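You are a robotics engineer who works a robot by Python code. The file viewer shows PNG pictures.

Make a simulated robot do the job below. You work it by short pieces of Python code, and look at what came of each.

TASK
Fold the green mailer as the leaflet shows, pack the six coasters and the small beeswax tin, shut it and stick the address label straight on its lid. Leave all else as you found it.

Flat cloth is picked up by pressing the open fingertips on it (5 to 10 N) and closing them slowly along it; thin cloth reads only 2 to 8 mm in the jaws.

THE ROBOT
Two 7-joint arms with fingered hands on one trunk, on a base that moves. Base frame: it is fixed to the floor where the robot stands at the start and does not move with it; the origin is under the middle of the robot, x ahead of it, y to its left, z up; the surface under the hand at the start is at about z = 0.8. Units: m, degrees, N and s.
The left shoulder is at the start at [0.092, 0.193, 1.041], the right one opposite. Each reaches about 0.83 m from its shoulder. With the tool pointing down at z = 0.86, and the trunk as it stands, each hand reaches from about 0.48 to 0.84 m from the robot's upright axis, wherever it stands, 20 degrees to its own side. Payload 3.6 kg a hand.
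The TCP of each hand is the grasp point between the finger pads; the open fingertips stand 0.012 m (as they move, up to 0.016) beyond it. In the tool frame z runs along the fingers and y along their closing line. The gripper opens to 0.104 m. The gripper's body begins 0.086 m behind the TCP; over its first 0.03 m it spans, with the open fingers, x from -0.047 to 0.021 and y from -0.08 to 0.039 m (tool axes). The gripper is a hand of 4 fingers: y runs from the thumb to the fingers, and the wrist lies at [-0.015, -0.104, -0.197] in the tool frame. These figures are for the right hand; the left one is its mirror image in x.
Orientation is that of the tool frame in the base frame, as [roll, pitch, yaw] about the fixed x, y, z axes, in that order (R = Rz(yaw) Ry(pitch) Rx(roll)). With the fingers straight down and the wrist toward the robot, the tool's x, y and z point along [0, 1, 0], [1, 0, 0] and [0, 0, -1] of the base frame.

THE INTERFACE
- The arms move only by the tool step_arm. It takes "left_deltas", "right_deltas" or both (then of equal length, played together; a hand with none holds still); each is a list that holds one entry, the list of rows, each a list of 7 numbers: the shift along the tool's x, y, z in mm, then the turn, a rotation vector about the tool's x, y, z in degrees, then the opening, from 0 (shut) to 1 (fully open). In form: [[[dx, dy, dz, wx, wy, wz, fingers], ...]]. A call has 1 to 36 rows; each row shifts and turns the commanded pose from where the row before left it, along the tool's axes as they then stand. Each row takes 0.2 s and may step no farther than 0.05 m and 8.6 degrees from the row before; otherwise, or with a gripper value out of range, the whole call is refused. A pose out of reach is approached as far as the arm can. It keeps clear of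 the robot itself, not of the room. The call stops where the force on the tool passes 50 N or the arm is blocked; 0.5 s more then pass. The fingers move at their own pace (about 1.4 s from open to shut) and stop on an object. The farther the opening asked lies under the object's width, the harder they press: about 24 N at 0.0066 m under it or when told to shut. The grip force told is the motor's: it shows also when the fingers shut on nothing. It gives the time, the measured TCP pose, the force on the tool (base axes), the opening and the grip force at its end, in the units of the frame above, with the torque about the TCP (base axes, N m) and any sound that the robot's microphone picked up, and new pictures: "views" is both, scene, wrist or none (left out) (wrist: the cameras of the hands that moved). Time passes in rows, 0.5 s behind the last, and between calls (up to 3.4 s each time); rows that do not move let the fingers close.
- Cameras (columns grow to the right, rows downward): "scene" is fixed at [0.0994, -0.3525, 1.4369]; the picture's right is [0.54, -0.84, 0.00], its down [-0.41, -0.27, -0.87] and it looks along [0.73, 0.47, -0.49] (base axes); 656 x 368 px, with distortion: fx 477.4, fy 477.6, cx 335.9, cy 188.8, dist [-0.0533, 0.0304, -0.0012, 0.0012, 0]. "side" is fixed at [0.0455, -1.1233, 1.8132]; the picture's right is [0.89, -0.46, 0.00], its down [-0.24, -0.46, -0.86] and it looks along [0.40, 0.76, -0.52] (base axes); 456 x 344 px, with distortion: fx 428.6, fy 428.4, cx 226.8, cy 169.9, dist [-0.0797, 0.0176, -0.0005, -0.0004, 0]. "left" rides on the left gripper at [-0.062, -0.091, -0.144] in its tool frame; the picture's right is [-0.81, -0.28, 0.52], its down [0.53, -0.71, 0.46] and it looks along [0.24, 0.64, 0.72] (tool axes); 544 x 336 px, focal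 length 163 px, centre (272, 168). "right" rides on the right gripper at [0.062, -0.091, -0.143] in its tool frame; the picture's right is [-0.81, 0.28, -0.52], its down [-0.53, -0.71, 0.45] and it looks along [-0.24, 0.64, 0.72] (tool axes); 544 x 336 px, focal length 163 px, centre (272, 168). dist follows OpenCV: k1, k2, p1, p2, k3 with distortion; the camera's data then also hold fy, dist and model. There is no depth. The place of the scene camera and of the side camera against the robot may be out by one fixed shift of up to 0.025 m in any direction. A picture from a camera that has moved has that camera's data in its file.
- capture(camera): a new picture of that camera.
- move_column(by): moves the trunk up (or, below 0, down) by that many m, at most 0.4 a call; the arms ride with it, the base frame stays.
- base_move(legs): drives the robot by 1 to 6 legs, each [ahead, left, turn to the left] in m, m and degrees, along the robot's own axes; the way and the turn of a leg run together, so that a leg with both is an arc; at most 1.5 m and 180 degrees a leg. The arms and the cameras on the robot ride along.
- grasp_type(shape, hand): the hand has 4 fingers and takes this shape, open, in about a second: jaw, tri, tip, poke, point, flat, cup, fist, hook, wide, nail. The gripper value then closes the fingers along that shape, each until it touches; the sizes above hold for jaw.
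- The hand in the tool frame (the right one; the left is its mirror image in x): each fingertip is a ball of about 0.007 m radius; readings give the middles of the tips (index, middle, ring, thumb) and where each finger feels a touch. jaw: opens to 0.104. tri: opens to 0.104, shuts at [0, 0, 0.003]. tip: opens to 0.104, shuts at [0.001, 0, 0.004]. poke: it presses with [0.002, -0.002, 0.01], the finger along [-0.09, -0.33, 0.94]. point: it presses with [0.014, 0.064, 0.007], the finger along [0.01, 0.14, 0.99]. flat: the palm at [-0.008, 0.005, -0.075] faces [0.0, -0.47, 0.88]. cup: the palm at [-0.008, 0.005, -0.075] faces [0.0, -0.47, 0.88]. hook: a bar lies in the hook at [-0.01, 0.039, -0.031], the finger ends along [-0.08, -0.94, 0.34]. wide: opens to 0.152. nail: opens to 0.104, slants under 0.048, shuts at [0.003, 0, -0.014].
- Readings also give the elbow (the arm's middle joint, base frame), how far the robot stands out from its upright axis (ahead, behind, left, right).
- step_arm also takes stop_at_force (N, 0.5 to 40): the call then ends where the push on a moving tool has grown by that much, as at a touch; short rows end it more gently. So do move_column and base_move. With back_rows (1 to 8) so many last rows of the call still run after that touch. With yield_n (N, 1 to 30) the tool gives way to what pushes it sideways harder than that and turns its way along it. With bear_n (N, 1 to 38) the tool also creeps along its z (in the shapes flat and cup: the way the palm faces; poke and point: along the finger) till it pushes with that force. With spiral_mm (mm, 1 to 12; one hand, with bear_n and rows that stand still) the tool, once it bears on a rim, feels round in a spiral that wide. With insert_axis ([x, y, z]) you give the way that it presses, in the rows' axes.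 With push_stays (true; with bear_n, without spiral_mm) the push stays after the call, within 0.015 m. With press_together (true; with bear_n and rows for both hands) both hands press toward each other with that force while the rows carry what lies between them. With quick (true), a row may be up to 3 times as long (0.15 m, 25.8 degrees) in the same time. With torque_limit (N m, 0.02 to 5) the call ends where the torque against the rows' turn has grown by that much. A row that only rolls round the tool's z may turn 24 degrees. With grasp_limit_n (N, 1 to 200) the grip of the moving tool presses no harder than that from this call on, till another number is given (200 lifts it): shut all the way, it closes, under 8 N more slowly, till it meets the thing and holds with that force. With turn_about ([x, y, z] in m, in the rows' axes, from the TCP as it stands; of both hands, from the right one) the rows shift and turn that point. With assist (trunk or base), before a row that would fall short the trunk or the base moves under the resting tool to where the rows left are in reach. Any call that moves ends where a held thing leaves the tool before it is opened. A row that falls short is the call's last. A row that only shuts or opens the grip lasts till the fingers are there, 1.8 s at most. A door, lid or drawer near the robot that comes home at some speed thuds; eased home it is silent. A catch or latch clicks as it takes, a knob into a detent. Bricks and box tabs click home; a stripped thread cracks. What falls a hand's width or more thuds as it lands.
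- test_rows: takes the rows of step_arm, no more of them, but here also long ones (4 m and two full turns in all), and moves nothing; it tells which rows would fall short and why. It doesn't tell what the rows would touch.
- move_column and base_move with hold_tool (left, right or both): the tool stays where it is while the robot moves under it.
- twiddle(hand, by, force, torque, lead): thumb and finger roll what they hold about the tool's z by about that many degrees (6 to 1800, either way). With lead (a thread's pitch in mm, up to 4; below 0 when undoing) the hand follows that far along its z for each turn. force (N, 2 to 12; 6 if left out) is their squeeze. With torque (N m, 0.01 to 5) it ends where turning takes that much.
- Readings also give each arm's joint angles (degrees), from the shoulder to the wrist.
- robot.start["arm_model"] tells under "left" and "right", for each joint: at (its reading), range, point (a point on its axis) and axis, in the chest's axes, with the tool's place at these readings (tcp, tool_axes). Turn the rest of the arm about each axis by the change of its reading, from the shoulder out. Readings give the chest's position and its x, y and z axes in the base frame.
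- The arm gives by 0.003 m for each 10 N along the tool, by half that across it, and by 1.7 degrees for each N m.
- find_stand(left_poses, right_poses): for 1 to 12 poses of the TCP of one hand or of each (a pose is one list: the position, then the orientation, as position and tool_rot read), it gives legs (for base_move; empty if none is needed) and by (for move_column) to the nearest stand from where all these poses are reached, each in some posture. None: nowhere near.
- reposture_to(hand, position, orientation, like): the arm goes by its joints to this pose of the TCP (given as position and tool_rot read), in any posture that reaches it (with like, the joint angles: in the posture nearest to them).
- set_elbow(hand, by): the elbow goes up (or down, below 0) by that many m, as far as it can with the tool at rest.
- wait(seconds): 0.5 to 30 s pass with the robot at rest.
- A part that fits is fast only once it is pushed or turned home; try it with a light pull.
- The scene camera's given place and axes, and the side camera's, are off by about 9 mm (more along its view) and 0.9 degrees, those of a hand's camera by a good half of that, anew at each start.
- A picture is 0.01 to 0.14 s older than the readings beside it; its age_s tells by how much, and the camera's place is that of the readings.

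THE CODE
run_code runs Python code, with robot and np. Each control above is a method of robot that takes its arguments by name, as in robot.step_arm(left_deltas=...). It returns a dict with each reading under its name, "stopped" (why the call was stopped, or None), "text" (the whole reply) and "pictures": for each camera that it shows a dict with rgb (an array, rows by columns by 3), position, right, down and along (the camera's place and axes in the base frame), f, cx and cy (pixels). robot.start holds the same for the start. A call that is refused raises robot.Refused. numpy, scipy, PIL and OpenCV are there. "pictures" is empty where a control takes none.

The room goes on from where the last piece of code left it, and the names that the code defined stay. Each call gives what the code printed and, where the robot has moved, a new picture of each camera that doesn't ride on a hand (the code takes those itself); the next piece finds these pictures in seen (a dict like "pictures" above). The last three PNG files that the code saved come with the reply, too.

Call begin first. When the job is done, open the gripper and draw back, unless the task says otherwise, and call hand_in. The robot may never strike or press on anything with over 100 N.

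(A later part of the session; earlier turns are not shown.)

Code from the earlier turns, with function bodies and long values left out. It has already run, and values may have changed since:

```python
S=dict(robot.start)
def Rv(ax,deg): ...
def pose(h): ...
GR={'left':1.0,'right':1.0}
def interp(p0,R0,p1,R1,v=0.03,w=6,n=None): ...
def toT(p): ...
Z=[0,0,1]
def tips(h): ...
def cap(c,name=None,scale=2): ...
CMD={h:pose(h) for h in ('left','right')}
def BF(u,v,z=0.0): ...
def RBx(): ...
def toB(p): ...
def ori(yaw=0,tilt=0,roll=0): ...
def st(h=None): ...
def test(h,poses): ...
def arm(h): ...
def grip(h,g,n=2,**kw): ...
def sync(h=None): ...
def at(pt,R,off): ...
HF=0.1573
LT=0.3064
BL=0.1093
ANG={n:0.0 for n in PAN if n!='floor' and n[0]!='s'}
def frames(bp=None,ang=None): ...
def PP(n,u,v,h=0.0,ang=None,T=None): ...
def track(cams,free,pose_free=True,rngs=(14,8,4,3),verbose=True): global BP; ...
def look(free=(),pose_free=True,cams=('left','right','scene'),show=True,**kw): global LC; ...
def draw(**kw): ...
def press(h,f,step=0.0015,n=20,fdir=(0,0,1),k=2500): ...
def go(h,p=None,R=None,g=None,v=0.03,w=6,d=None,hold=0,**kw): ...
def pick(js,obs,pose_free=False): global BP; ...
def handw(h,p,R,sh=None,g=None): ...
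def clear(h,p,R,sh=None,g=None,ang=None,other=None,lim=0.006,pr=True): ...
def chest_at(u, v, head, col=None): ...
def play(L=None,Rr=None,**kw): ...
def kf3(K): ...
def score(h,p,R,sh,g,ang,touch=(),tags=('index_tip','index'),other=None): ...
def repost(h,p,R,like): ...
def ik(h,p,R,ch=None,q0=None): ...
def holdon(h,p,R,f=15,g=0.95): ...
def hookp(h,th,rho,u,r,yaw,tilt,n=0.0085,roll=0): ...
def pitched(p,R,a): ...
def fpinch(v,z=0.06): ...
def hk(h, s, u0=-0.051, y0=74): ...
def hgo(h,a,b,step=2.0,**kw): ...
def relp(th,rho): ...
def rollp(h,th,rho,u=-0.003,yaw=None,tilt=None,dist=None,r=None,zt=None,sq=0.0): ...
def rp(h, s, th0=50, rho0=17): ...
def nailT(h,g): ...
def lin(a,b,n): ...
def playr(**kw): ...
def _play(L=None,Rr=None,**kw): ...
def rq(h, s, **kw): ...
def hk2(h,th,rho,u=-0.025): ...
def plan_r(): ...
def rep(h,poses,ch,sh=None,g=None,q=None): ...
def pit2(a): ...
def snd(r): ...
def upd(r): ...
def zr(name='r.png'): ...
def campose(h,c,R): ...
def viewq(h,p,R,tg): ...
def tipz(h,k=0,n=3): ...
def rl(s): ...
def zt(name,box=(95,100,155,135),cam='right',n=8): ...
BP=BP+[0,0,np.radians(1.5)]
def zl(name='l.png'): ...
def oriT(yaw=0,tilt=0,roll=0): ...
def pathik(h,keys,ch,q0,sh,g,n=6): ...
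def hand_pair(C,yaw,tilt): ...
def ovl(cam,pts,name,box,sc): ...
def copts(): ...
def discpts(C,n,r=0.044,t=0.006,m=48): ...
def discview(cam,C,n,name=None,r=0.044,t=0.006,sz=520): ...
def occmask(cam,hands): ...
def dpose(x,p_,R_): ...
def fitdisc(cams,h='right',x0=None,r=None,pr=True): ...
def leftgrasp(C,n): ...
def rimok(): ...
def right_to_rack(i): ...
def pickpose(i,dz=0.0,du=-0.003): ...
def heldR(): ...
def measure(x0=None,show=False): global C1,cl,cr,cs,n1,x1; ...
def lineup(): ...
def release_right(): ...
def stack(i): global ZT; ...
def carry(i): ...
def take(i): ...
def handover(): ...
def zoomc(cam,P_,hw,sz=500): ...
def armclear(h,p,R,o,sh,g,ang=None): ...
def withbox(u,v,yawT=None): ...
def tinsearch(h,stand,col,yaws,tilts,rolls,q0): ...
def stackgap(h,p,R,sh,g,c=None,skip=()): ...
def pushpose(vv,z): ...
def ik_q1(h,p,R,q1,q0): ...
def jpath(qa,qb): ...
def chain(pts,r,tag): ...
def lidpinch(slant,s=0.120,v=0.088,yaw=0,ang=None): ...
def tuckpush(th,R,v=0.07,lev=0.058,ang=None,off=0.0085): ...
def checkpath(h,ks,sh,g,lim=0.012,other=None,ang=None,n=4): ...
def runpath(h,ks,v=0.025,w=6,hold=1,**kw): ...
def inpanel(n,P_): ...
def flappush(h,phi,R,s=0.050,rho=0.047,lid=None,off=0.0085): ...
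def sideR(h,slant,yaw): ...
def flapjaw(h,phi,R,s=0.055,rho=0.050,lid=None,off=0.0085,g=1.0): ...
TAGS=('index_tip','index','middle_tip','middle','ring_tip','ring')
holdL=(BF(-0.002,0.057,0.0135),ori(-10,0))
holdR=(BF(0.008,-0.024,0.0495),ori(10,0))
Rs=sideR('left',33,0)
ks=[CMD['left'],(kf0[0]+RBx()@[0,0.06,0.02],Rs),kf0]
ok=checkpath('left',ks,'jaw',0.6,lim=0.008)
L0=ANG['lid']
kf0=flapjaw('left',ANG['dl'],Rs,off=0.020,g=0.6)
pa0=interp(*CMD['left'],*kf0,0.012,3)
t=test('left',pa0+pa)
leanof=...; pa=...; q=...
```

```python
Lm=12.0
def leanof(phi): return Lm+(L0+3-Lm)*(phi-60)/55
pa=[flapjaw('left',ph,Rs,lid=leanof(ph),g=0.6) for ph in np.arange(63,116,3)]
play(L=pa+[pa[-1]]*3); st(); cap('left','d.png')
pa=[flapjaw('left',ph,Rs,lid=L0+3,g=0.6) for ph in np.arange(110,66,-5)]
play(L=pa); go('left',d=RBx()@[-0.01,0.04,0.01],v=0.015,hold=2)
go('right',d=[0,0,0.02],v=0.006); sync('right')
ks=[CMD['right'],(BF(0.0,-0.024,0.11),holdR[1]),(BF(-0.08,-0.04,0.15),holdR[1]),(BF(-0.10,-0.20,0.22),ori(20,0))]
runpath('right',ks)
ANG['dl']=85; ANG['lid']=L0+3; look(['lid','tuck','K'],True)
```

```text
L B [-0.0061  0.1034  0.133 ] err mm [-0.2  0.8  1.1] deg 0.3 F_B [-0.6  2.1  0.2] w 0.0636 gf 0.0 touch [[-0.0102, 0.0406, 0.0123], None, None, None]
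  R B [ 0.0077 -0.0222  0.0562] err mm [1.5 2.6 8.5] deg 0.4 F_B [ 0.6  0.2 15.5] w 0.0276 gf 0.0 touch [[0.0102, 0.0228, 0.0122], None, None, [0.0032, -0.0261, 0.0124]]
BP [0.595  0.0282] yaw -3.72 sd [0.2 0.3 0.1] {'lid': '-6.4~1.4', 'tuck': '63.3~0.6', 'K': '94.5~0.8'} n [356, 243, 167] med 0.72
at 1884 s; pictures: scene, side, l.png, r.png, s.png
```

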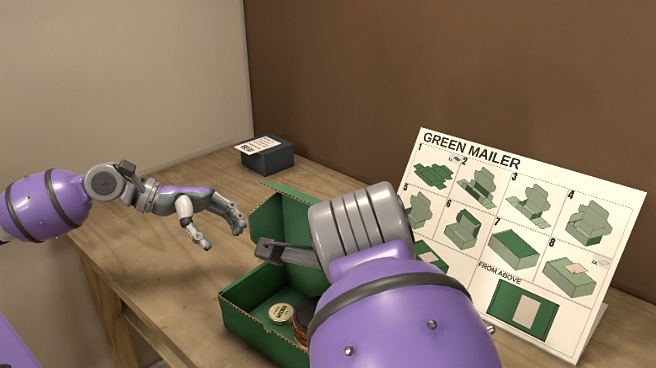

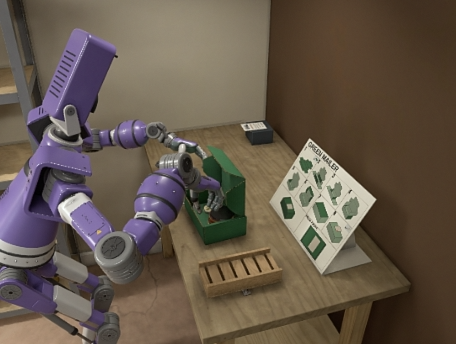

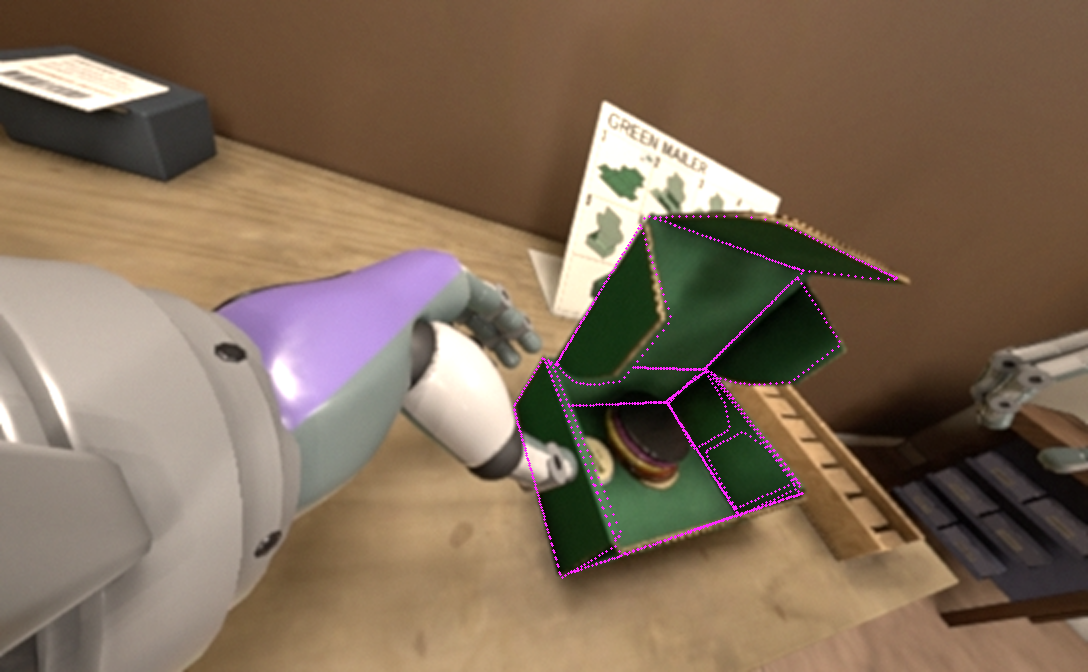

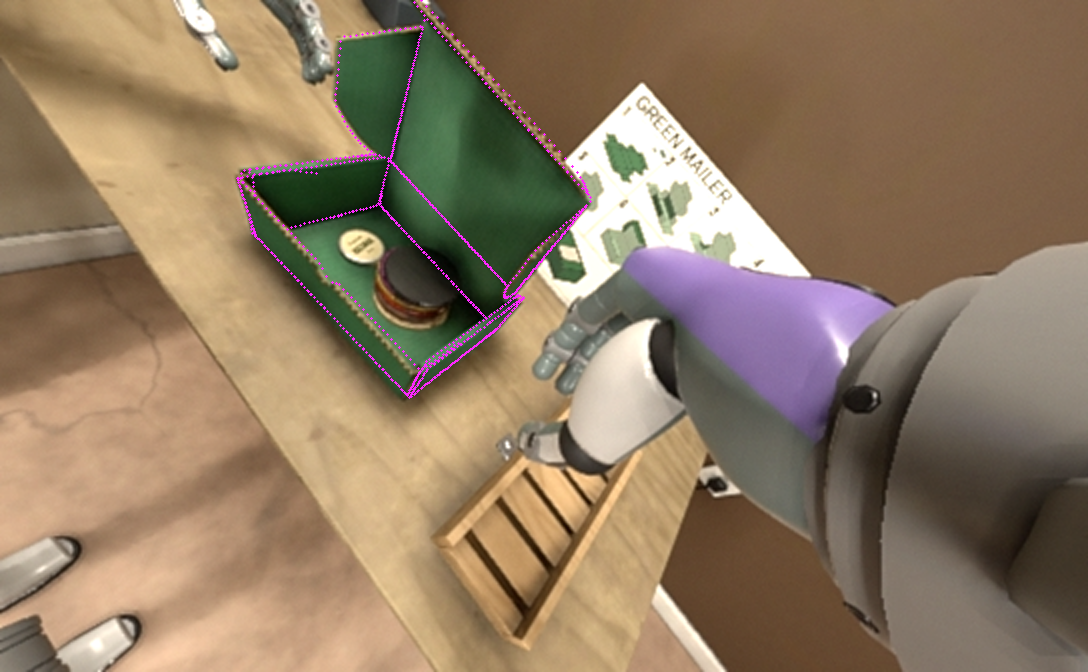

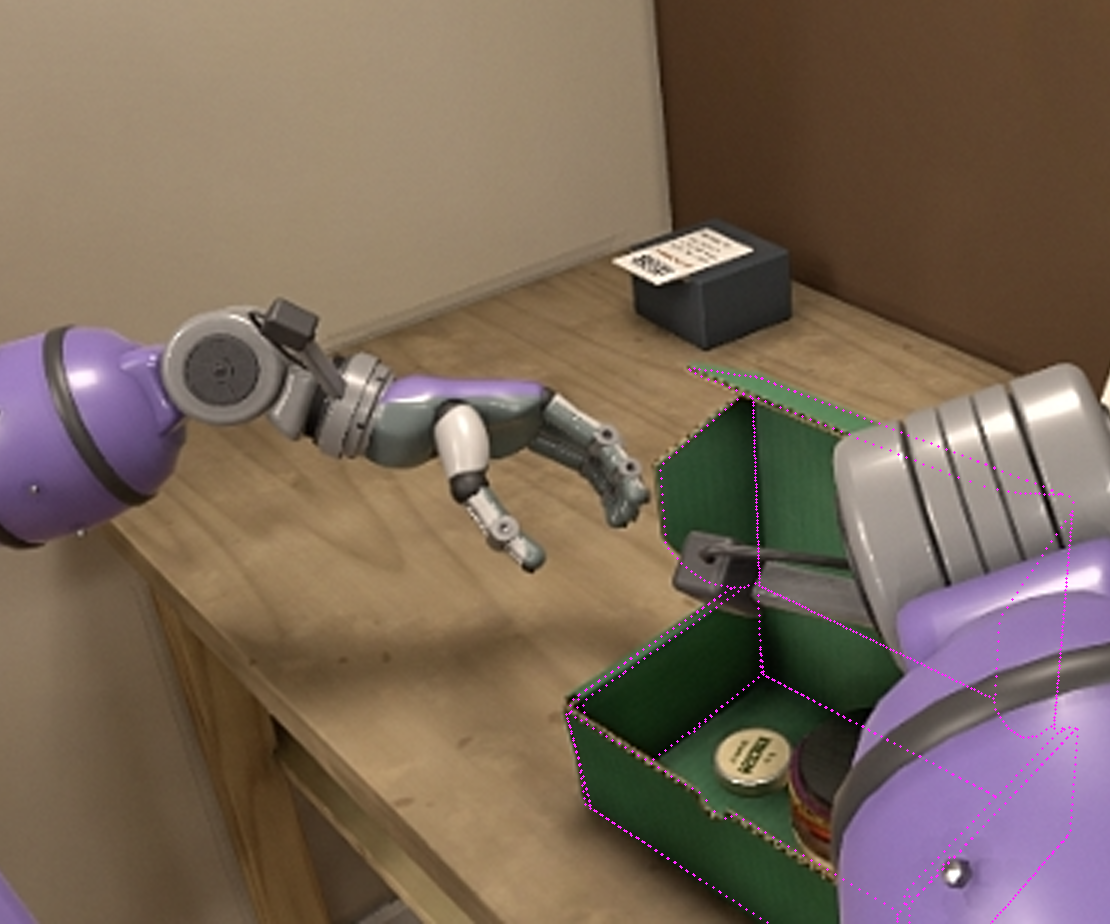

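```python
go('right',BF(-0.04,-0.36,0.17),ori(35,20,15),v=0.03,hold=2); arm('right')
ANG.update(K=86,lid=5,tuck=58); BP[:]=[0.594,0.0287,np.radians(-5.0)]
look(['lid','tuck'],True,show=False); track(list(LC.values()),['lid','tuck','K','F'],True); draw()
```

```text
right q [79.9, 74.1, -45.8, 73.1, 132.0, -65.1, -53.3] elbowT [ 0.218 -0.343  1.103]
BP [0.5926 0.0294] yaw -5.72 sd [0.2 0.2 0.1] {'lid': '6.7~0.2', 'tuck': '58.8~0.3'} n [275, 414, 302] med 0.66
BP [0.5929 0.0288] yaw -5.38 sd [0.3 0.2 0.1] {'lid': '-3.2~0.8', 'tuck': '62.5~0.4', 'K': '92.4~0.5', 'F': '89.7~0.7'} n [273, 418, 311] med 0.59
at 1886 s; pictures: scene, side, l.png, r.png, s.png
```

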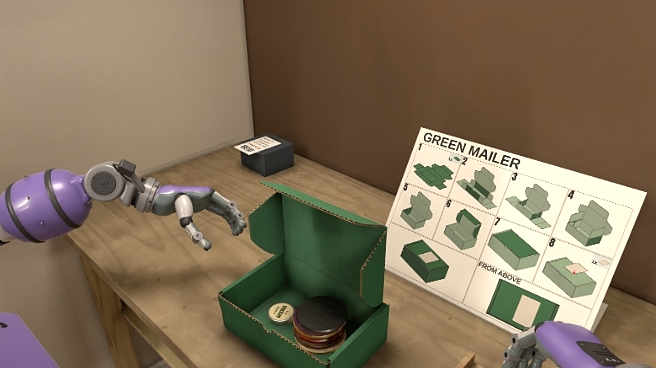

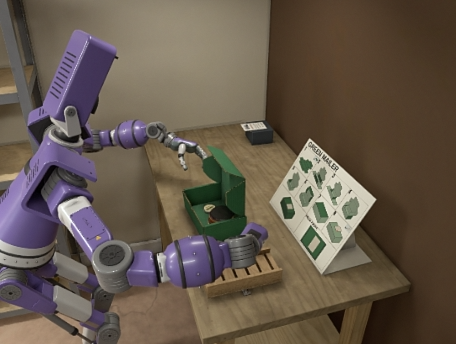

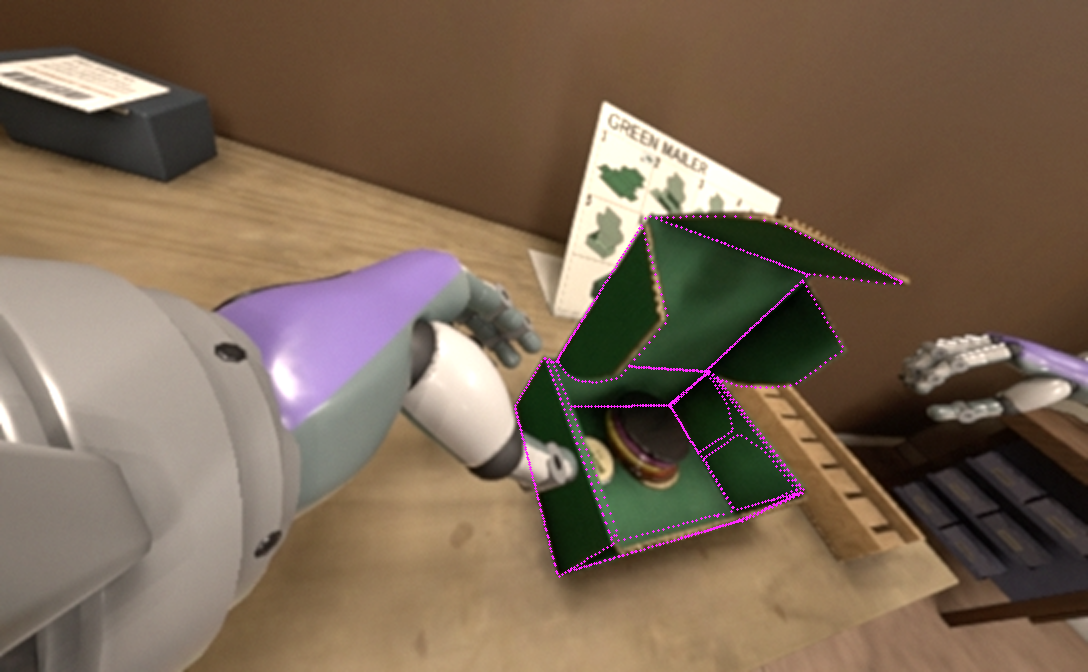

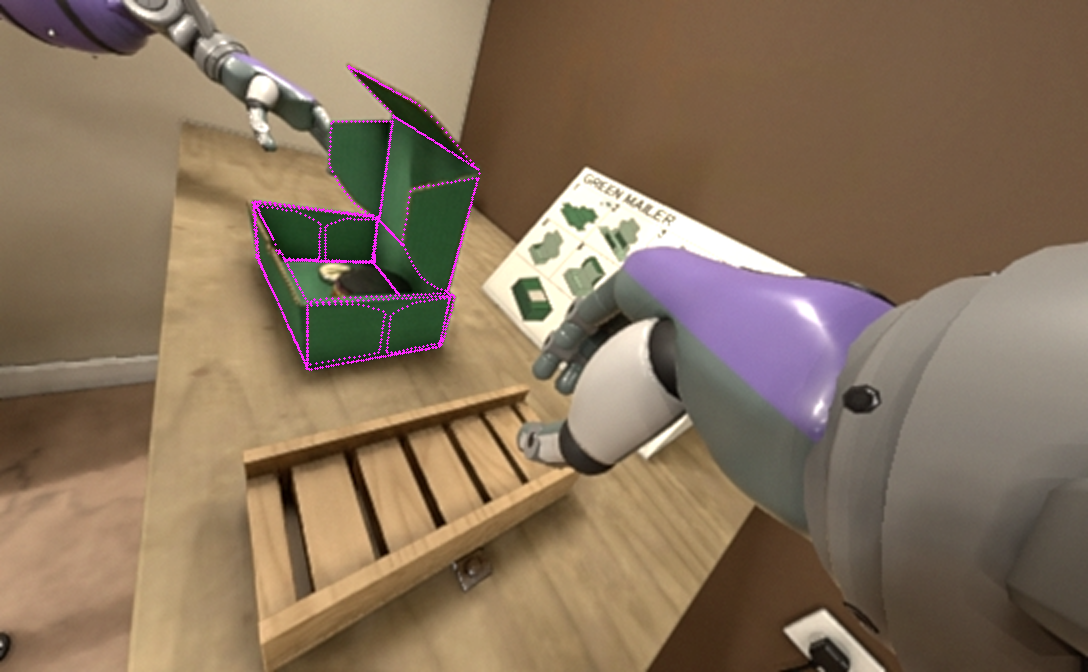

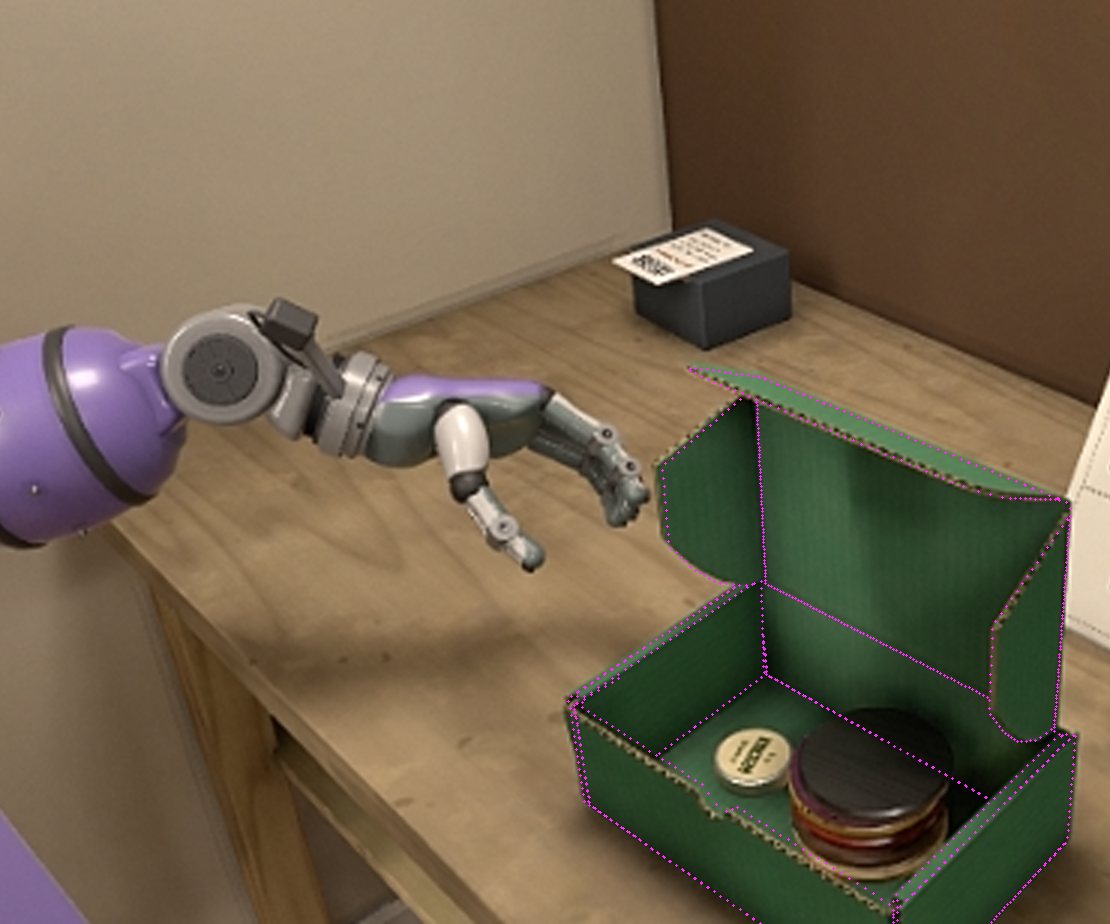

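```python
ANG['F']=85; track(list(LC.values()),['lid','tuck','K'],True)
pick('dl',[('scene',(657,463),'dl',0.275,0.1804),('left',(663,317),'dl',0.275,0.1804)])
pick('dr',[('scene',(993,628),'dr',0.275,-0.1804),('left',(845,349),'dr',0.275,-0.1804)])
pick('F',[('scene',(568,708),'F',-HF,0.117),('left',(620,552),'F',-HF,0.117),('right',(250,202),'F',-HF,0.117)])
print(ANG)
# tip path of the tuck for lid angle psi (from vertical) and tuck angle
def tipB(psi,th,l=0.0742,off=0.0):
    an=dict(ANG); an.update(lid=psi+90-ANG['K'],tuck=th); return toB(PP('tuck',LT+l,0,off,ang=an))
print('F top',toB(PP('F',-HF,0,0.0015)),'hinge',toB(PP('lid',HF,0)))
for psi in(50,55,60,62,65,70,80,90): print(psi,[(th,tipB(psi,th,off=-0.0015)[[0,2]].round(4).tolist()) for th in(90,97,101,105)])
# holding pose
def wallhold(ro,u=-0.022,v=0.119,yaw=3,g=0.6): 
    R=ori(yaw,0,ro); return at(BF(u,v,0.0925),R,[-0.003,0,0.003]),R
for ro in(-25,-35):
    k=wallhold(ro); q,e,o=ik('left',*k); print(ro,q.round(0),e)
    for psi in(0,30,60,88): print('  ',psi,end=''); clear('left',*k,'jaw',0.6,ang={'lid':psi+90-ANG['K'],'tuck':90 if psi else 60,'dl':89 if psi else 82},lim=0.008)
```

```text
BP [0.5934 0.0287] yaw -5.31 sd [0.2 0.2 0.1] {'lid': '-3.8~0.8', 'tuck': '62.5~0.4', 'K': '92.9~0.5'} n [336, 409, 299] med 0.67
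{'dl': 81.7} res [ 0.1  0.  -0.2  0.4]
{'dr': 85.7} res [ 0.6 -0.9 -0.6 -0.3]
{'F': 85.6} res [-0.7 -0.4 -0.6 -0.5 -0.9  0. ]
{'F': 85.6327644133598, 'K': 92.88997924220745, 'lid': -3.7743596748651314, 'tuck': 62.518932096972954, 'eFl': 90, 'eKl': 90, 'dl': 81.67612674465752, 'ol': 90, 'il': 180, 'eFr': 90, 'eKr': 90, 'dr': 85.72169464656643, 'or': 90, 'ir': 180}
F top [-0.0811 -0.      0.0823] hinge [0.0723 0.     0.0823]
50 [(90, [-0.0907, 0.1223]), (97, [-0.0836, 0.1167]), (101, [-0.0792, 0.114]), (105, [-0.0746, 0.1115])]
55 [(90, [-0.0936, 0.1079]), (97, [-0.086, 0.103]), (101, [-0.0814, 0.1006]), (105, [-0.0766, 0.0986])]
60 [(90, [-0.0952, 0.0933]), (97, [-0.0872, 0.0891]), (101, [-0.0824, 0.0872]), (105, [-0.0775, 0.0856])]
62 [(90, [-0.0955, 0.0875]), (97, [-0.0873, 0.0836]), (101, [-0.0825, 0.0818]), (105, [-0.0775, 0.0803])]
65 [(90, [-0.0955, 0.0787]), (97, [-0.0872, 0.0752]), (101, [-0.0822, 0.0737]), (105, [-0.0772, 0.0725])]
70 [(90, [-0.0946, 0.0641]), (97, [-0.0859, 0.0613]), (101, [-0.0809, 0.0602]), (105, [-0.0757, 0.0595])]
80 [(90, [-0.0889, 0.0354]), (97, [-0.0799, 0.0342]), (101, [-0.0747, 0.034]), (105, [-0.0695, 0.0341])]
90 [(90, [-0.0783, 0.0081]), (97, [-0.0692, 0.0085]), (101, [-0.0641, 0.0092]), (105, [-0.059, 0.0102])]
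-25 [ 82.  52. -62. 121.  41. -65.  81.] 0.05699011208743232
   0    thumb/sl:-2 thumb/ol:0 thumb_tip/sl:0 index/sl:0 index/dl:1 thumb_tip/ol:1 index_tip/sl:1 thumb/il:1 index/ol:2 index/il:2 index_tip/ol:3 index_tip/il:3 thumb_tip/il:3 thumb/eFl:4 middle/ol:4 thumb_tip/eFl:5 middle_tip/ol:5 middle/sl:5 middle_tip/sl:6
   30    thumb/sl:-2 index/dl:-1 index_tip/dl:0 thumb/ol:0 thumb_tip/sl:0 index/sl:0 thumb_tip/ol:1 index_tip/sl:1 thumb/il:1 index/ol:2 index/il:2 index_tip/ol:3 index_tip/il:3 thumb_tip/il:3 thumb/eFl:4 middle/ol:4 thumb_tip/eFl:5 middle_tip/ol:5 middle/sl:5 middle_tip/sl:6
   60    thumb/sl:-2 index/dl:-1 thumb/dl:0 index_tip/dl:0 thumb/ol:0 thumb_tip/sl:0 index/sl:0 thumb_tip/dl:1 thumb_tip/ol:1 index_tip/sl:1 thumb/il:1 index/ol:2 index/il:2 index_tip/ol:3 index_tip/il:3 thumb_tip/il:3 thumb/eFl:4 middle/ol:4 thumb_tip/eFl:5 middle_tip/ol:5 middle/sl:5 middle_tip/sl:6 index/lid:7
   88    thumb/sl:-2 thumb/ol:0 thumb_tip/sl:0 index/sl:0 thumb_tip/ol:1 index_tip/sl:1 thumb/il:1 thumb/dl:2 index/ol:2 index/il:2 thumb/lid:3 index_tip/ol:3 index_tip/il:3 thumb_tip/il:3 thumb_tip/lid:4 index/lid:4 thumb/eFl:4 thumb_tip/dl:4 index/dl:4 middle/ol:4 index_tip/lid:5 thumb_tip/eFl:5 index_tip/dl:5 middle_tip/ol:5 middle/sl:5 middle_tip/sl:6
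-35 [ 66.  51. -47. 120.  43. -57.  75.] 0.011111049598909333
   0    thumb/sl:-2 thumb/ol:-1 thumb_tip/sl:-1 thumb_tip/ol:1 index/sl:1 thumb/il:1 middle/ol:2 index/ol:2 index_tip/sl:2 thumb_tip/il:2 thumb/eFl:3 index/dl:3 index_tip/ol:3 middle_tip/ol:3 index/il:3 middle/sl:4 index_tip/il:4 thumb_tip/eFl:5 middle_tip/sl:5
   30    thumb/sl:-2 index/dl:-1 thumb/ol:-1 thumb_tip/sl:-1 index_tip/dl:0 thumb_tip/ol:1 index/sl:1 thumb/il:1 middle/ol:2 index/ol:2 index_tip/sl:2 thumb_tip/il:2 thumb/eFl:3 index_tip/ol:3 middle_tip/ol:3 index/il:3 middle/sl:4 index_tip/il:4 thumb_tip/eFl:5 middle_tip/sl:5
   60    thumb/sl:-2 index/dl:-1 thumb/ol:-1 thumb_tip/sl:-1 thumb/dl:0 index_tip/dl:0 thumb_tip/dl:1 thumb_tip/ol:1 index/sl:1 thumb/il:1 middle/ol:2 index/ol:2 index_tip/sl:2 thumb_tip/il:2 thumb/eFl:3 index_tip/ol:3 middle_tip/ol:3 index/il:3 middle/sl:4 index_tip/il:4 thumb_tip/eFl:5 middle_tip/sl:5
   88    thumb/sl:-2 thumb/ol:-1 thumb_tip/sl:-1 thumb_tip/ol:1 index/sl:1 thumb/il:1 thumb/dl:2 middle/ol:2 index/ol:2 index_tip/sl:2 thumb_tip/il:2 thumb/lid:3 thumb/eFl:3 thumb_tip/dl:3 index_tip/ol:3 middle_tip/ol:3 index/il:3 thumb_tip/lid:4 middle/sl:4 index_tip/il:4 index/lid:5 thumb_tip/eFl:5 index/dl:5 middle_tip/sl:5 index_tip/lid:6 index_tip/dl:6
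at 1886 s; pictures: none, as the robot has not moved
```

```python
def angs(psi,th): return {'lid':psi+90-ANG['K'],'tuck':th,'dl':max(ANG['dl'],88.5) if psi>15 else ANG['dl'],'dr':max(ANG['dr'],88.5) if psi>15 else ANG['dr']}
def lidpush(psi,R,s=0.132,v=-0.02,tip=(0.006,0.007,0.004),off=0.0085):
    an=dict(ANG); an.update(angs(psi,60)); return at(PP('lid',HF+s,v,-off,ang=an),R,tip),R
from scipy.optimize import brentq
GG=0.62
def cornergrip(psi,th,l=0.052,v=0.0,D=None,offt=0.0085,offf=0.0085,ft=None):
    an=dict(ANG); an.update(angs(psi,th)); T=frames(None,an); w=0.007+0.052*GG
    tb,fi=(np.array([0,-w,0.002]),np.array([0,w,0.004])) if ft is None else (ft[3]*[0,1,1],ft[:2].mean(0)*[0,1,1])
    D=np.linalg.norm(fi-tb); Pt=PP('tuck',LT+l,v,-offt,T=T)
    d=brentq(lambda d:np.linalg.norm(PP('lid',LT-d,v,-offf,T=T)-Pt)-D,0.0,0.14); Pf=PP('lid',LT-d,v,-offf,T=T)
    e=(Pf-Pt)@RBx(); tilt=np.degrees(np.arctan2(e[2],e[0])+np.arctan2(*(fi-tb)[[2,1]])); R=ori(0,tilt)
    return at(Pt,R,tb),R,d,tilt
x,y,hd=S['robot x, y, heading']; pT=toT([x,y,0])
for col in(1.165,1.28):
    ch=chest_at(pT[0],pT[1],hd,col); print('col',col); kA=wallhold(-28); oth=handw('left',*kA,'jaw',0.6)
    print(' A',rep('left',[kA],ch,'jaw',0.6,[90,50,-70,110,50,-60,60]))
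    q=[115,50,-80,110,50,-60,60]
    for psi,th,l in((38,60,.05),(50,60,.05),(52,80,.052),(54,103,.052),(62,103,.052),(72,101,.045)):
        p,R,d,tilt=cornergrip(psi,th,l); q,e,o=ik('right',p,R,ch,q); print('  ',psi,th,'d %.3f tilt %.0f'%(d,tilt),q.round(0),round(e),end=''); clear('right',p,R,'jaw',GG,ang=angs(psi,th),other=oth,lim=0.007)
out=[]
for yaw in(45,60,75,90):
    for tilt in(0,15,30):
        for ro in(0,15,30):
            R=ori(yaw,tilt,ro); s_=[score('right',*lidpush(ps,R),'jaw',0.0,angs(ps,60),touch=('lid',),tags=TAGS+('thumb','thumb_tip'),other=oth) for ps in(0,20,40,65)]
            q,e,o=ik('right',*lidpush(0,R),ch,[115,40,-80,80,90,-60,0]); out.append((round(min(s_)[0]*1000),min(s_)[1],yaw,tilt,ro,round(e),q.round(0).astype(int).tolist()))
for o in sorted([o for o in out if o[5]<1],reverse=True)[:8]: print(o)
```

```text
col 1.165
 A 
     [ 90  55 -74 121  41 -56  87] e0 elb(0.26,0.58,1.06) leaflet 0.26
   38 60 d 0.030 tilt -13 [117.  28. -78. 104.  68. -94.  70.] 0    thumb/tuck:-1 middle/lid:0 middle_tip/lid:0 index/lid:0 thumb_tip/tuck:0 index_tip/lid:1 ring/lid:2 ring_tip/lid:3
   50 60 d 0.030 tilt -1 [113.  32. -80. 120.  53. -94.  81.] 0    thumb/tuck:-1 middle/lid:0 middle_tip/lid:0 index/lid:0 thumb_tip/tuck:0 index_tip/lid:1 ring/lid:2 ring_tip/lid:3
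   52 80 d 0.035 tilt 11 [108.  34. -84. 128.  34. -95.  86.] 0    thumb/tuck:-1 middle/lid:0 middle_tip/lid:0 index/lid:0 thumb_tip/tuck:0 index_tip/lid:1 ring/lid:2 ring_tip/lid:3
   54 103 d 0.053 tilt 17 [104.  34. -86. 128.  24. -93.  87.] 0    thumb/tuck:-1 middle/lid:0 middle_tip/lid:0 index/lid:0 thumb_tip/tuck:0 index_tip/lid:1 ring/lid:2 ring_tip/lid:3
   62 103 d 0.053 tilt 25 [ 99.  34. -91. 131.   8. -94.  90.] 0    thumb/tuck:-1 middle/lid:0 middle_tip/lid:0 index/lid:0 thumb_tip/tuck:0 index_tip/lid:1 ring/lid:2 ring_tip/lid:3
   72 101 d 0.057 tilt 27 [ 96.  34. -94. 130.   0. -94.  92.] 0    thumb/tuck:-1 middle/lid:0 middle_tip/lid:0 index/lid:0 thumb_tip/tuck:0 index_tip/lid:1 thumb/F:2 ring/lid:2 ring_tip/lid:3 thumb_tip/F:4
col 1.28
 A 
     [ 83  49 -91 104  27 -39  97] e0 elb(0.26,0.56,1.16) leaflet 0.26
   38 60 d 0.030 tilt -13 [102.  27. -88.  97.  58. -80.  70.] 0    thumb/tuck:-1 middle/lid:0 middle_tip/lid:0 index/lid:0 thumb_tip/tuck:0 index_tip/lid:1 ring/lid:2 ring_tip/lid:3
   50 60 d 0.030 tilt -1 [ 97.  31. -91. 111.  39. -80.  83.] 0    thumb/tuck:-1 middle/lid:0 middle_tip/lid:0 index/lid:0 thumb_tip/tuck:0 index_tip/lid:1 ring/lid:2 ring_tip/lid:3
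   52 80 d 0.035 tilt 11 [ 92.  32. -95. 116.  19. -81.  91.] 0    thumb/tuck:-1 middle/lid:0 middle_tip/lid:0 index/lid:0 thumb_tip/tuck:0 index_tip/lid:1 ring/lid:2 ring_tip/lid:3
   54 103 d 0.053 tilt 17 [ 89.  32. -97. 114.   9. -79.  94.] 0    thumb/tuck:-1 middle/lid:0 middle_tip/lid:0 index/lid:0 thumb_tip/tuck:0 index_tip/lid:1 ring/lid:2 ring_tip/lid:3
   62 103 d 0.053 tilt 25 [  84.   32. -101.  114.   -6.  -81.   99.] 0    thumb/tuck:-1 middle/lid:0 middle_tip/lid:0 index/lid:0 thumb_tip/tuck:0 index_tip/lid:1 ring/lid:2 ring_tip/lid:3
   72 101 d 0.057 tilt 27 [  81.   31. -103.  112.  -12.  -81.  102.] 0    thumb/tuck:-1 middle/lid:0 middle_tip/lid:0 index/lid:0 thumb_tip/tuck:0 index_tip/lid:1 thumb/F:2 ring/lid:2 ring_tip/lid:3 thumb_tip/F:4
(1, 'thumb/tuck', 75, 0, 0, 0, [105, 17, -86, 42, 115, -65, -60])
(-2, 'thumb/lid', 75, 15, 0, 0, [102, 24, -87, 46, 133, -58, -72])
(-4, 'thumb/lid', 60, 0, 0, 0, [105, 24, -86, 58, 104, -55, -35])
(-5, 'thumb/lid', 75, 30, 0, 0, [98, 26, -88, 44, 154, -57, -90])
(-5, 'thumb/lid', 60, 15, 15, 0, [101, 22, -87, 41, 137, -59, -60])
(-7, 'thumb/lid', 45, 0, 15, 0, [104, 24, -86, 53, 111, -56, -23])
(-8, 'thumb/lid', 60, 30, 15, 0, [97, 26, -88, 43, 157, -55, -78])
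(-8, 'thumb/lid', 60, 15, 0, 0, [98, 32, -81, 67, 112, -43, -44])
at 1886 s; pictures: none, as the robot has not moved
```

```python
def lidjaw(psi,tilt,d=0.014,v=-0.005,off=0.0085): 
    return lidpush(psi,ori(0,tilt),s=0.149-d,v=v,tip=(-0.003,0.059,0.0035),off=off)
kA=wallhold(-28); oth=handw('left',*kA,'jaw',0.6); q=[115,50,-80,110,50,-60,60]
for psi,tilt,d,off in((-1,-10,0.012,0.02),(-1,-10,0.012,0.0085),(10,-10,0.014,0.0085),(20,-8,0.018,0.0085),(35,-5,0.022,0.0085),(50,0,0.025,0.0085),(66,5,0.025,0.0085)):
    k=lidjaw(psi,tilt,d,off=off); q,e,o=ik('right',*k,None,q); print(psi,q.round(0),round(e),end=''); clear('right',*k,'jaw',1.0,ang=angs(psi,61),other=oth,lim=0.012)
# left hand to the wall top
ks=[CMD['left'],(kA[0]+RBx()@[-0.005,0.03,0.035],kA[1]),(kA[0]+[0,0,0.012],kA[1])]
ok=checkpath('left',ks,'jaw',0.6,lim=0.004)
```

```text
-1 [124.  23. -81.  87.  71. -88.  60.] 0    thumb/tuck:7 thenar/tuck:7 middle/lid:11 ring/lid:11 middle_tip/lid:11 index/lid:11 index_tip/lid:12
-1 [121.  24. -77.  90.  68. -92.  61.] 0    index/lid:-1 middle/lid:0 index_tip/lid:0 ring/lid:0 middle_tip/lid:0 ring_tip/lid:1 ring/tuck:4 index/tuck:4 ring_tip/tuck:5 middle/tuck:6 index_tip/tuck:7 middle_tip/tuck:8
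10 [121.  26. -76.  97.  68. -94.  65.] 0    middle/lid:-1 index/lid:-1 index_tip/lid:0 ring/lid:0 middle_tip/lid:0 ring_tip/lid:1 ring/tuck:6 ring_tip/tuck:7 index/tuck:7 middle/tuck:8 index_tip/tuck:8 middle_tip/tuck:9
20 [119.  28. -76. 105.  66. -94.  71.] 0    middle/lid:-1 index/lid:-1 index_tip/lid:0 middle_tip/lid:0 ring/lid:1 ring_tip/lid:2 ring/tuck:9 ring_tip/tuck:10 index/tuck:10 middle/tuck:12 index_tip/tuck:12
35 [117.  31. -77. 116.  61. -95.  78.] 0    middle/lid:-1 index/lid:-1 index_tip/lid:0 middle_tip/lid:0 ring/lid:1 ring_tip/lid:2
50 [112.  33. -80. 125.  52. -97.  84.] 0    middle/lid:-1 index/lid:-1 index_tip/lid:0 middle_tip/lid:0 ring/lid:2 ring_tip/lid:3
66 [107.  34. -84. 133.  40. -98.  90.] 0    middle/lid:-1 index/lid:-1 index_tip/lid:0 middle_tip/lid:0 ring/lid:2 ring_tip/lid:3
    [-0.023  0.131  0.111] [103.  58. -86. 122.  45. -53.  91.] 0 dl 0.003 index/dl:3
    [-0.022  0.123  0.106] [103.  57. -87. 122.  43. -53.  93.] 0 dl -0.002 index/dl:-2
    every row is in reach
at 1886 s; pictures: scene, side
```

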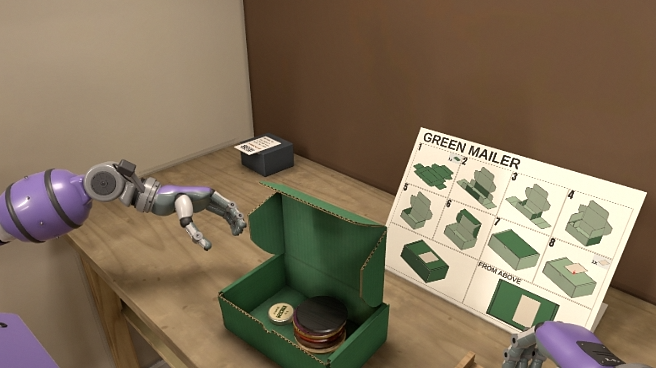

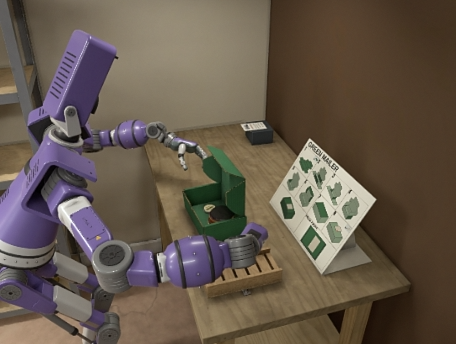

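```python
grip('left',0.3,3); ft=np.array(S['left_fingertips']); print(ft)
def wallhold(ro,u=-0.040,v=0.1185):
    R=ori(0,0,ro); e=(R@(ft[0]-ft[3]))@RBx(); R=Rv(Z,-np.degrees(np.arctan2(e[1],e[0])))@R
    e=(R@(ft[0]-ft[3]))@RBx(); R=Rv(RBx()[:,1],np.degrees(np.arctan2(e[2],e[0])))@R
    return at(BF(u,v,0.0925),R,(ft[0]+ft[3])/2),R
kA=wallhold(-26); print(toB(ft@kA[1].T+kA[0]).round(4))
for psi in(0,30,60,88): clear('left',*kA,'jaw',0.3,ang=angs(psi,90 if psi else 60),lim=0.006)
ks=[CMD['left'],(kA[0]+RBx()@[-0.005,0.03,0.035],kA[1]),(kA[0]+[0,0,0.012],kA[1])]
if checkpath('left',ks,'jaw',0.3,lim=0.004):
    runpath('left',ks); r=go('left',kA[0]-[0,0,0.004],v=0.002,stop_at_force=3); st('left'); print(toB(tips('left')).round(4))
    look(None)
```

```text
[[-0.0059  0.0231  0.0034]
 [ 0.0113  0.0221  0.004 ]
 [ 0.0278  0.0231 -0.0004]
 [ 0.0001 -0.0243  0.0027]]
[[-0.0161  0.1185  0.0925]
 [-0.0193  0.1335  0.0845]
 [-0.0204  0.1502  0.0813]
 [-0.0639  0.1185  0.0925]]
    thumb/sl:-1 index/sl:0 thumb/ol:1 index/ol:1 thumb_tip/sl:1 index_tip/sl:1 thumb/il:1 thumb_tip/ol:2 index_tip/ol:2 index/il:2 index_tip/il:3 thumb_tip/il:3 middle/ol:4 thumb/eFl:5 middle_tip/ol:5 middle/sl:5
    thumb/sl:-1 index/dl:0 index/sl:0 index_tip/dl:1 thumb/ol:1 index/ol:1 thumb_tip/sl:1 index_tip/sl:1 thumb/il:1 thumb_tip/ol:2 index_tip/ol:2 index/il:2 index_tip/il:3 thumb_tip/il:3 middle/ol:4 thumb/eFl:5 middle_tip/ol:5 middle/sl:5
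    thumb/dl:-2 index/dl:-1 thumb/sl:-1 index_tip/dl:0 thumb_tip/dl:0 index/sl:0 thumb/ol:1 index/ol:1 thumb_tip/sl:1 index_tip/sl:1 thumb/il:1 thumb_tip/ol:2 index_tip/ol:2 index/il:2 index_tip/il:3 thumb_tip/il:3 middle/ol:4 thumb/eFl:5 middle_tip/ol:5 middle/sl:5
    thumb/sl:-1 index/sl:0 thumb/ol:1 index/ol:1 thumb_tip/sl:1 index_tip/sl:1 thumb/il:1 thumb/lid:2 thumb/dl:2 thumb_tip/ol:2 index_tip/ol:2 index/il:2 index/lid:3 thumb_tip/dl:3 index/dl:3 index_tip/il:3 thumb_tip/il:3 index_tip/lid:4 thumb_tip/lid:4 index_tip/dl:4 middle/ol:4 thumb/eFl:5 middle_tip/ol:5 middle/sl:5
    every row is in reach
   TXT ["stopped in row 7 (left hand): the force on the tool changed by as much as was asked; the commanded pose now lies on the row's line, as far along as the tool got"]
  STOPPED: stopped in row 7 (left hand): the force on the tool changed by as much as was asked; the commanded pose now lies on the row's line, as far a
  L B [-0.0403  0.1217  0.0955] err mm [-0.4 -0.3  0. ] deg 0.2 F_B [ 0.2 -0.5  1.3] w 0.0296 gf 0.0 touch [None, None, None, [0.0045, -0.0266, 0.0115]]
[[-0.0166  0.1177  0.0941]
 [-0.0197  0.1326  0.0861]
 [-0.0208  0.1494  0.0829]
 [-0.0632  0.1173  0.0941]]
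at 1892 s; pictures: scene, side, l.png, r.png, s.png
```

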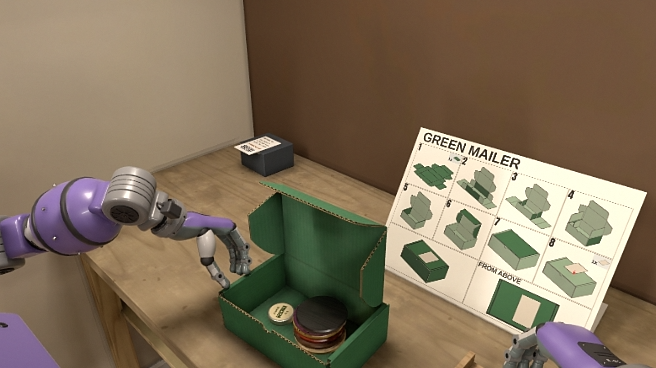

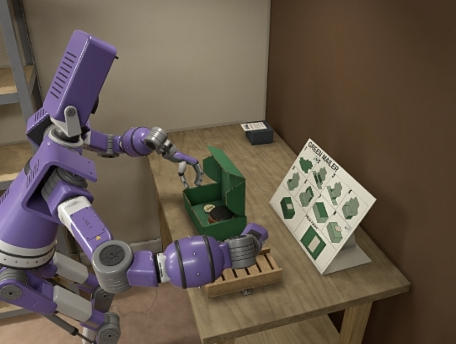

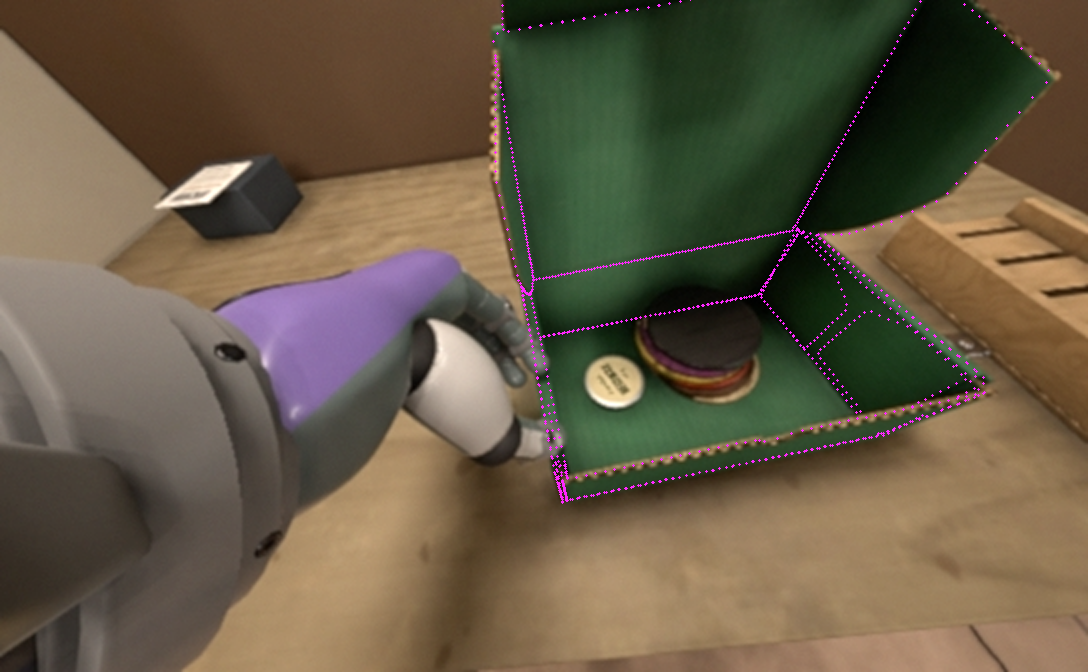

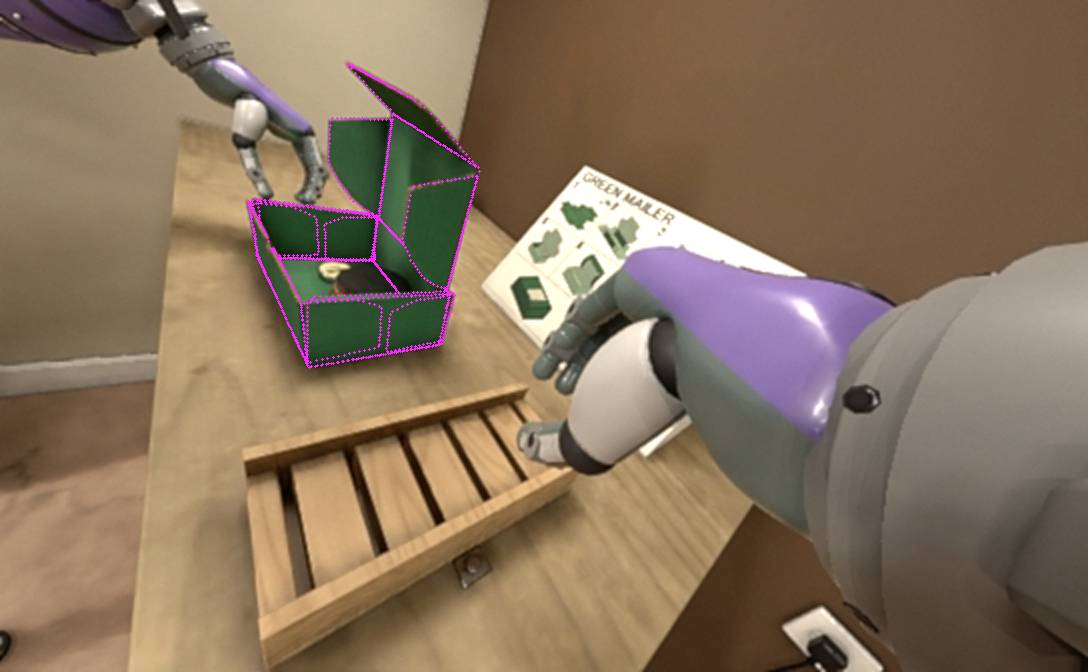

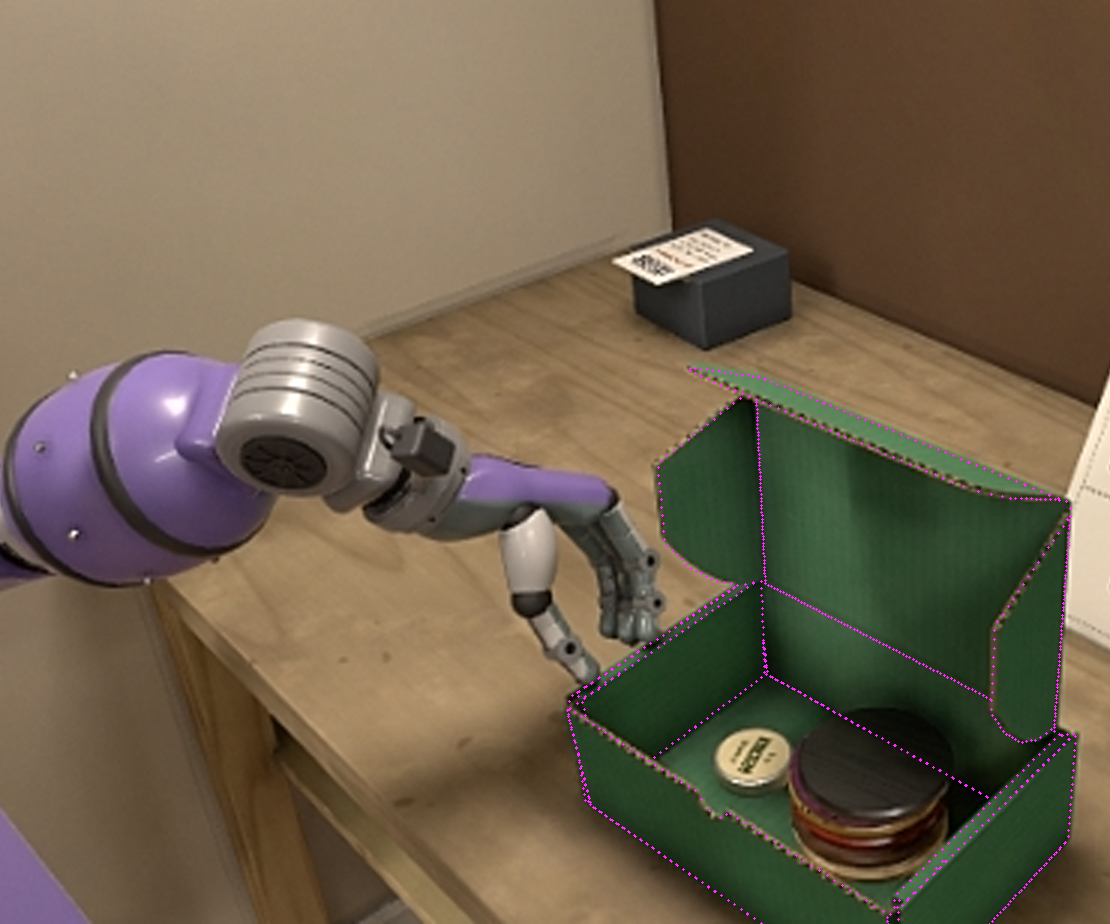

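```python
press('left',10,step=0.001); print(toB(tips('left')).round(4))
GR['right']=1.0
k0=lidjaw(-1,-10,0.012,off=0.018)
ks=[CMD['right'],(BF(-0.04,-0.27,0.30),ori(20,5,5)),(k0[0]+[0,0,0.085],k0[1]),k0]
oth=handw('left',*pose('left'))
if checkpath('right',ks,'jaw',1.0,lim=0.006,other=oth):
    runpath('right',ks[:3],v=0.03); go('right',*k0,v=0.012,hold=2); st(); look(None)
```

```text
L B [-0.0395  0.1225  0.0942] err mm [0.5 0.4 5. ] deg 0.3 F_B [1.  0.9 9.3] w 0.0325 gf 0.0 touch [[-0.0031, 0.0237, 0.0122], None, None, [0.0043, -0.0246, 0.0116]]
[[-0.0169  0.1181  0.0921]
 [-0.0189  0.1334  0.0848]
 [-0.02    0.1501  0.0815]
 [-0.0627  0.1188  0.0919]]
    every row is in reach
  L B [-0.0392  0.1225  0.0945] err mm [0.8 0.5 5.3] deg 0.4 F_B [0.5 2.2 9.5] w 0.0307 gf 0.0 touch [None, None, None, [0.0039, -0.0264, 0.0116]]
  R B [ 0.035  -0.0023  0.2336] err mm [-0.2 -0.3  0.9] deg 0.2 F_B [-0.1  0.3 -0.2] w 0.1031 gf 0.0 touch None
at 1903 s; pictures: scene, side, l.png, r.png, s.png
```

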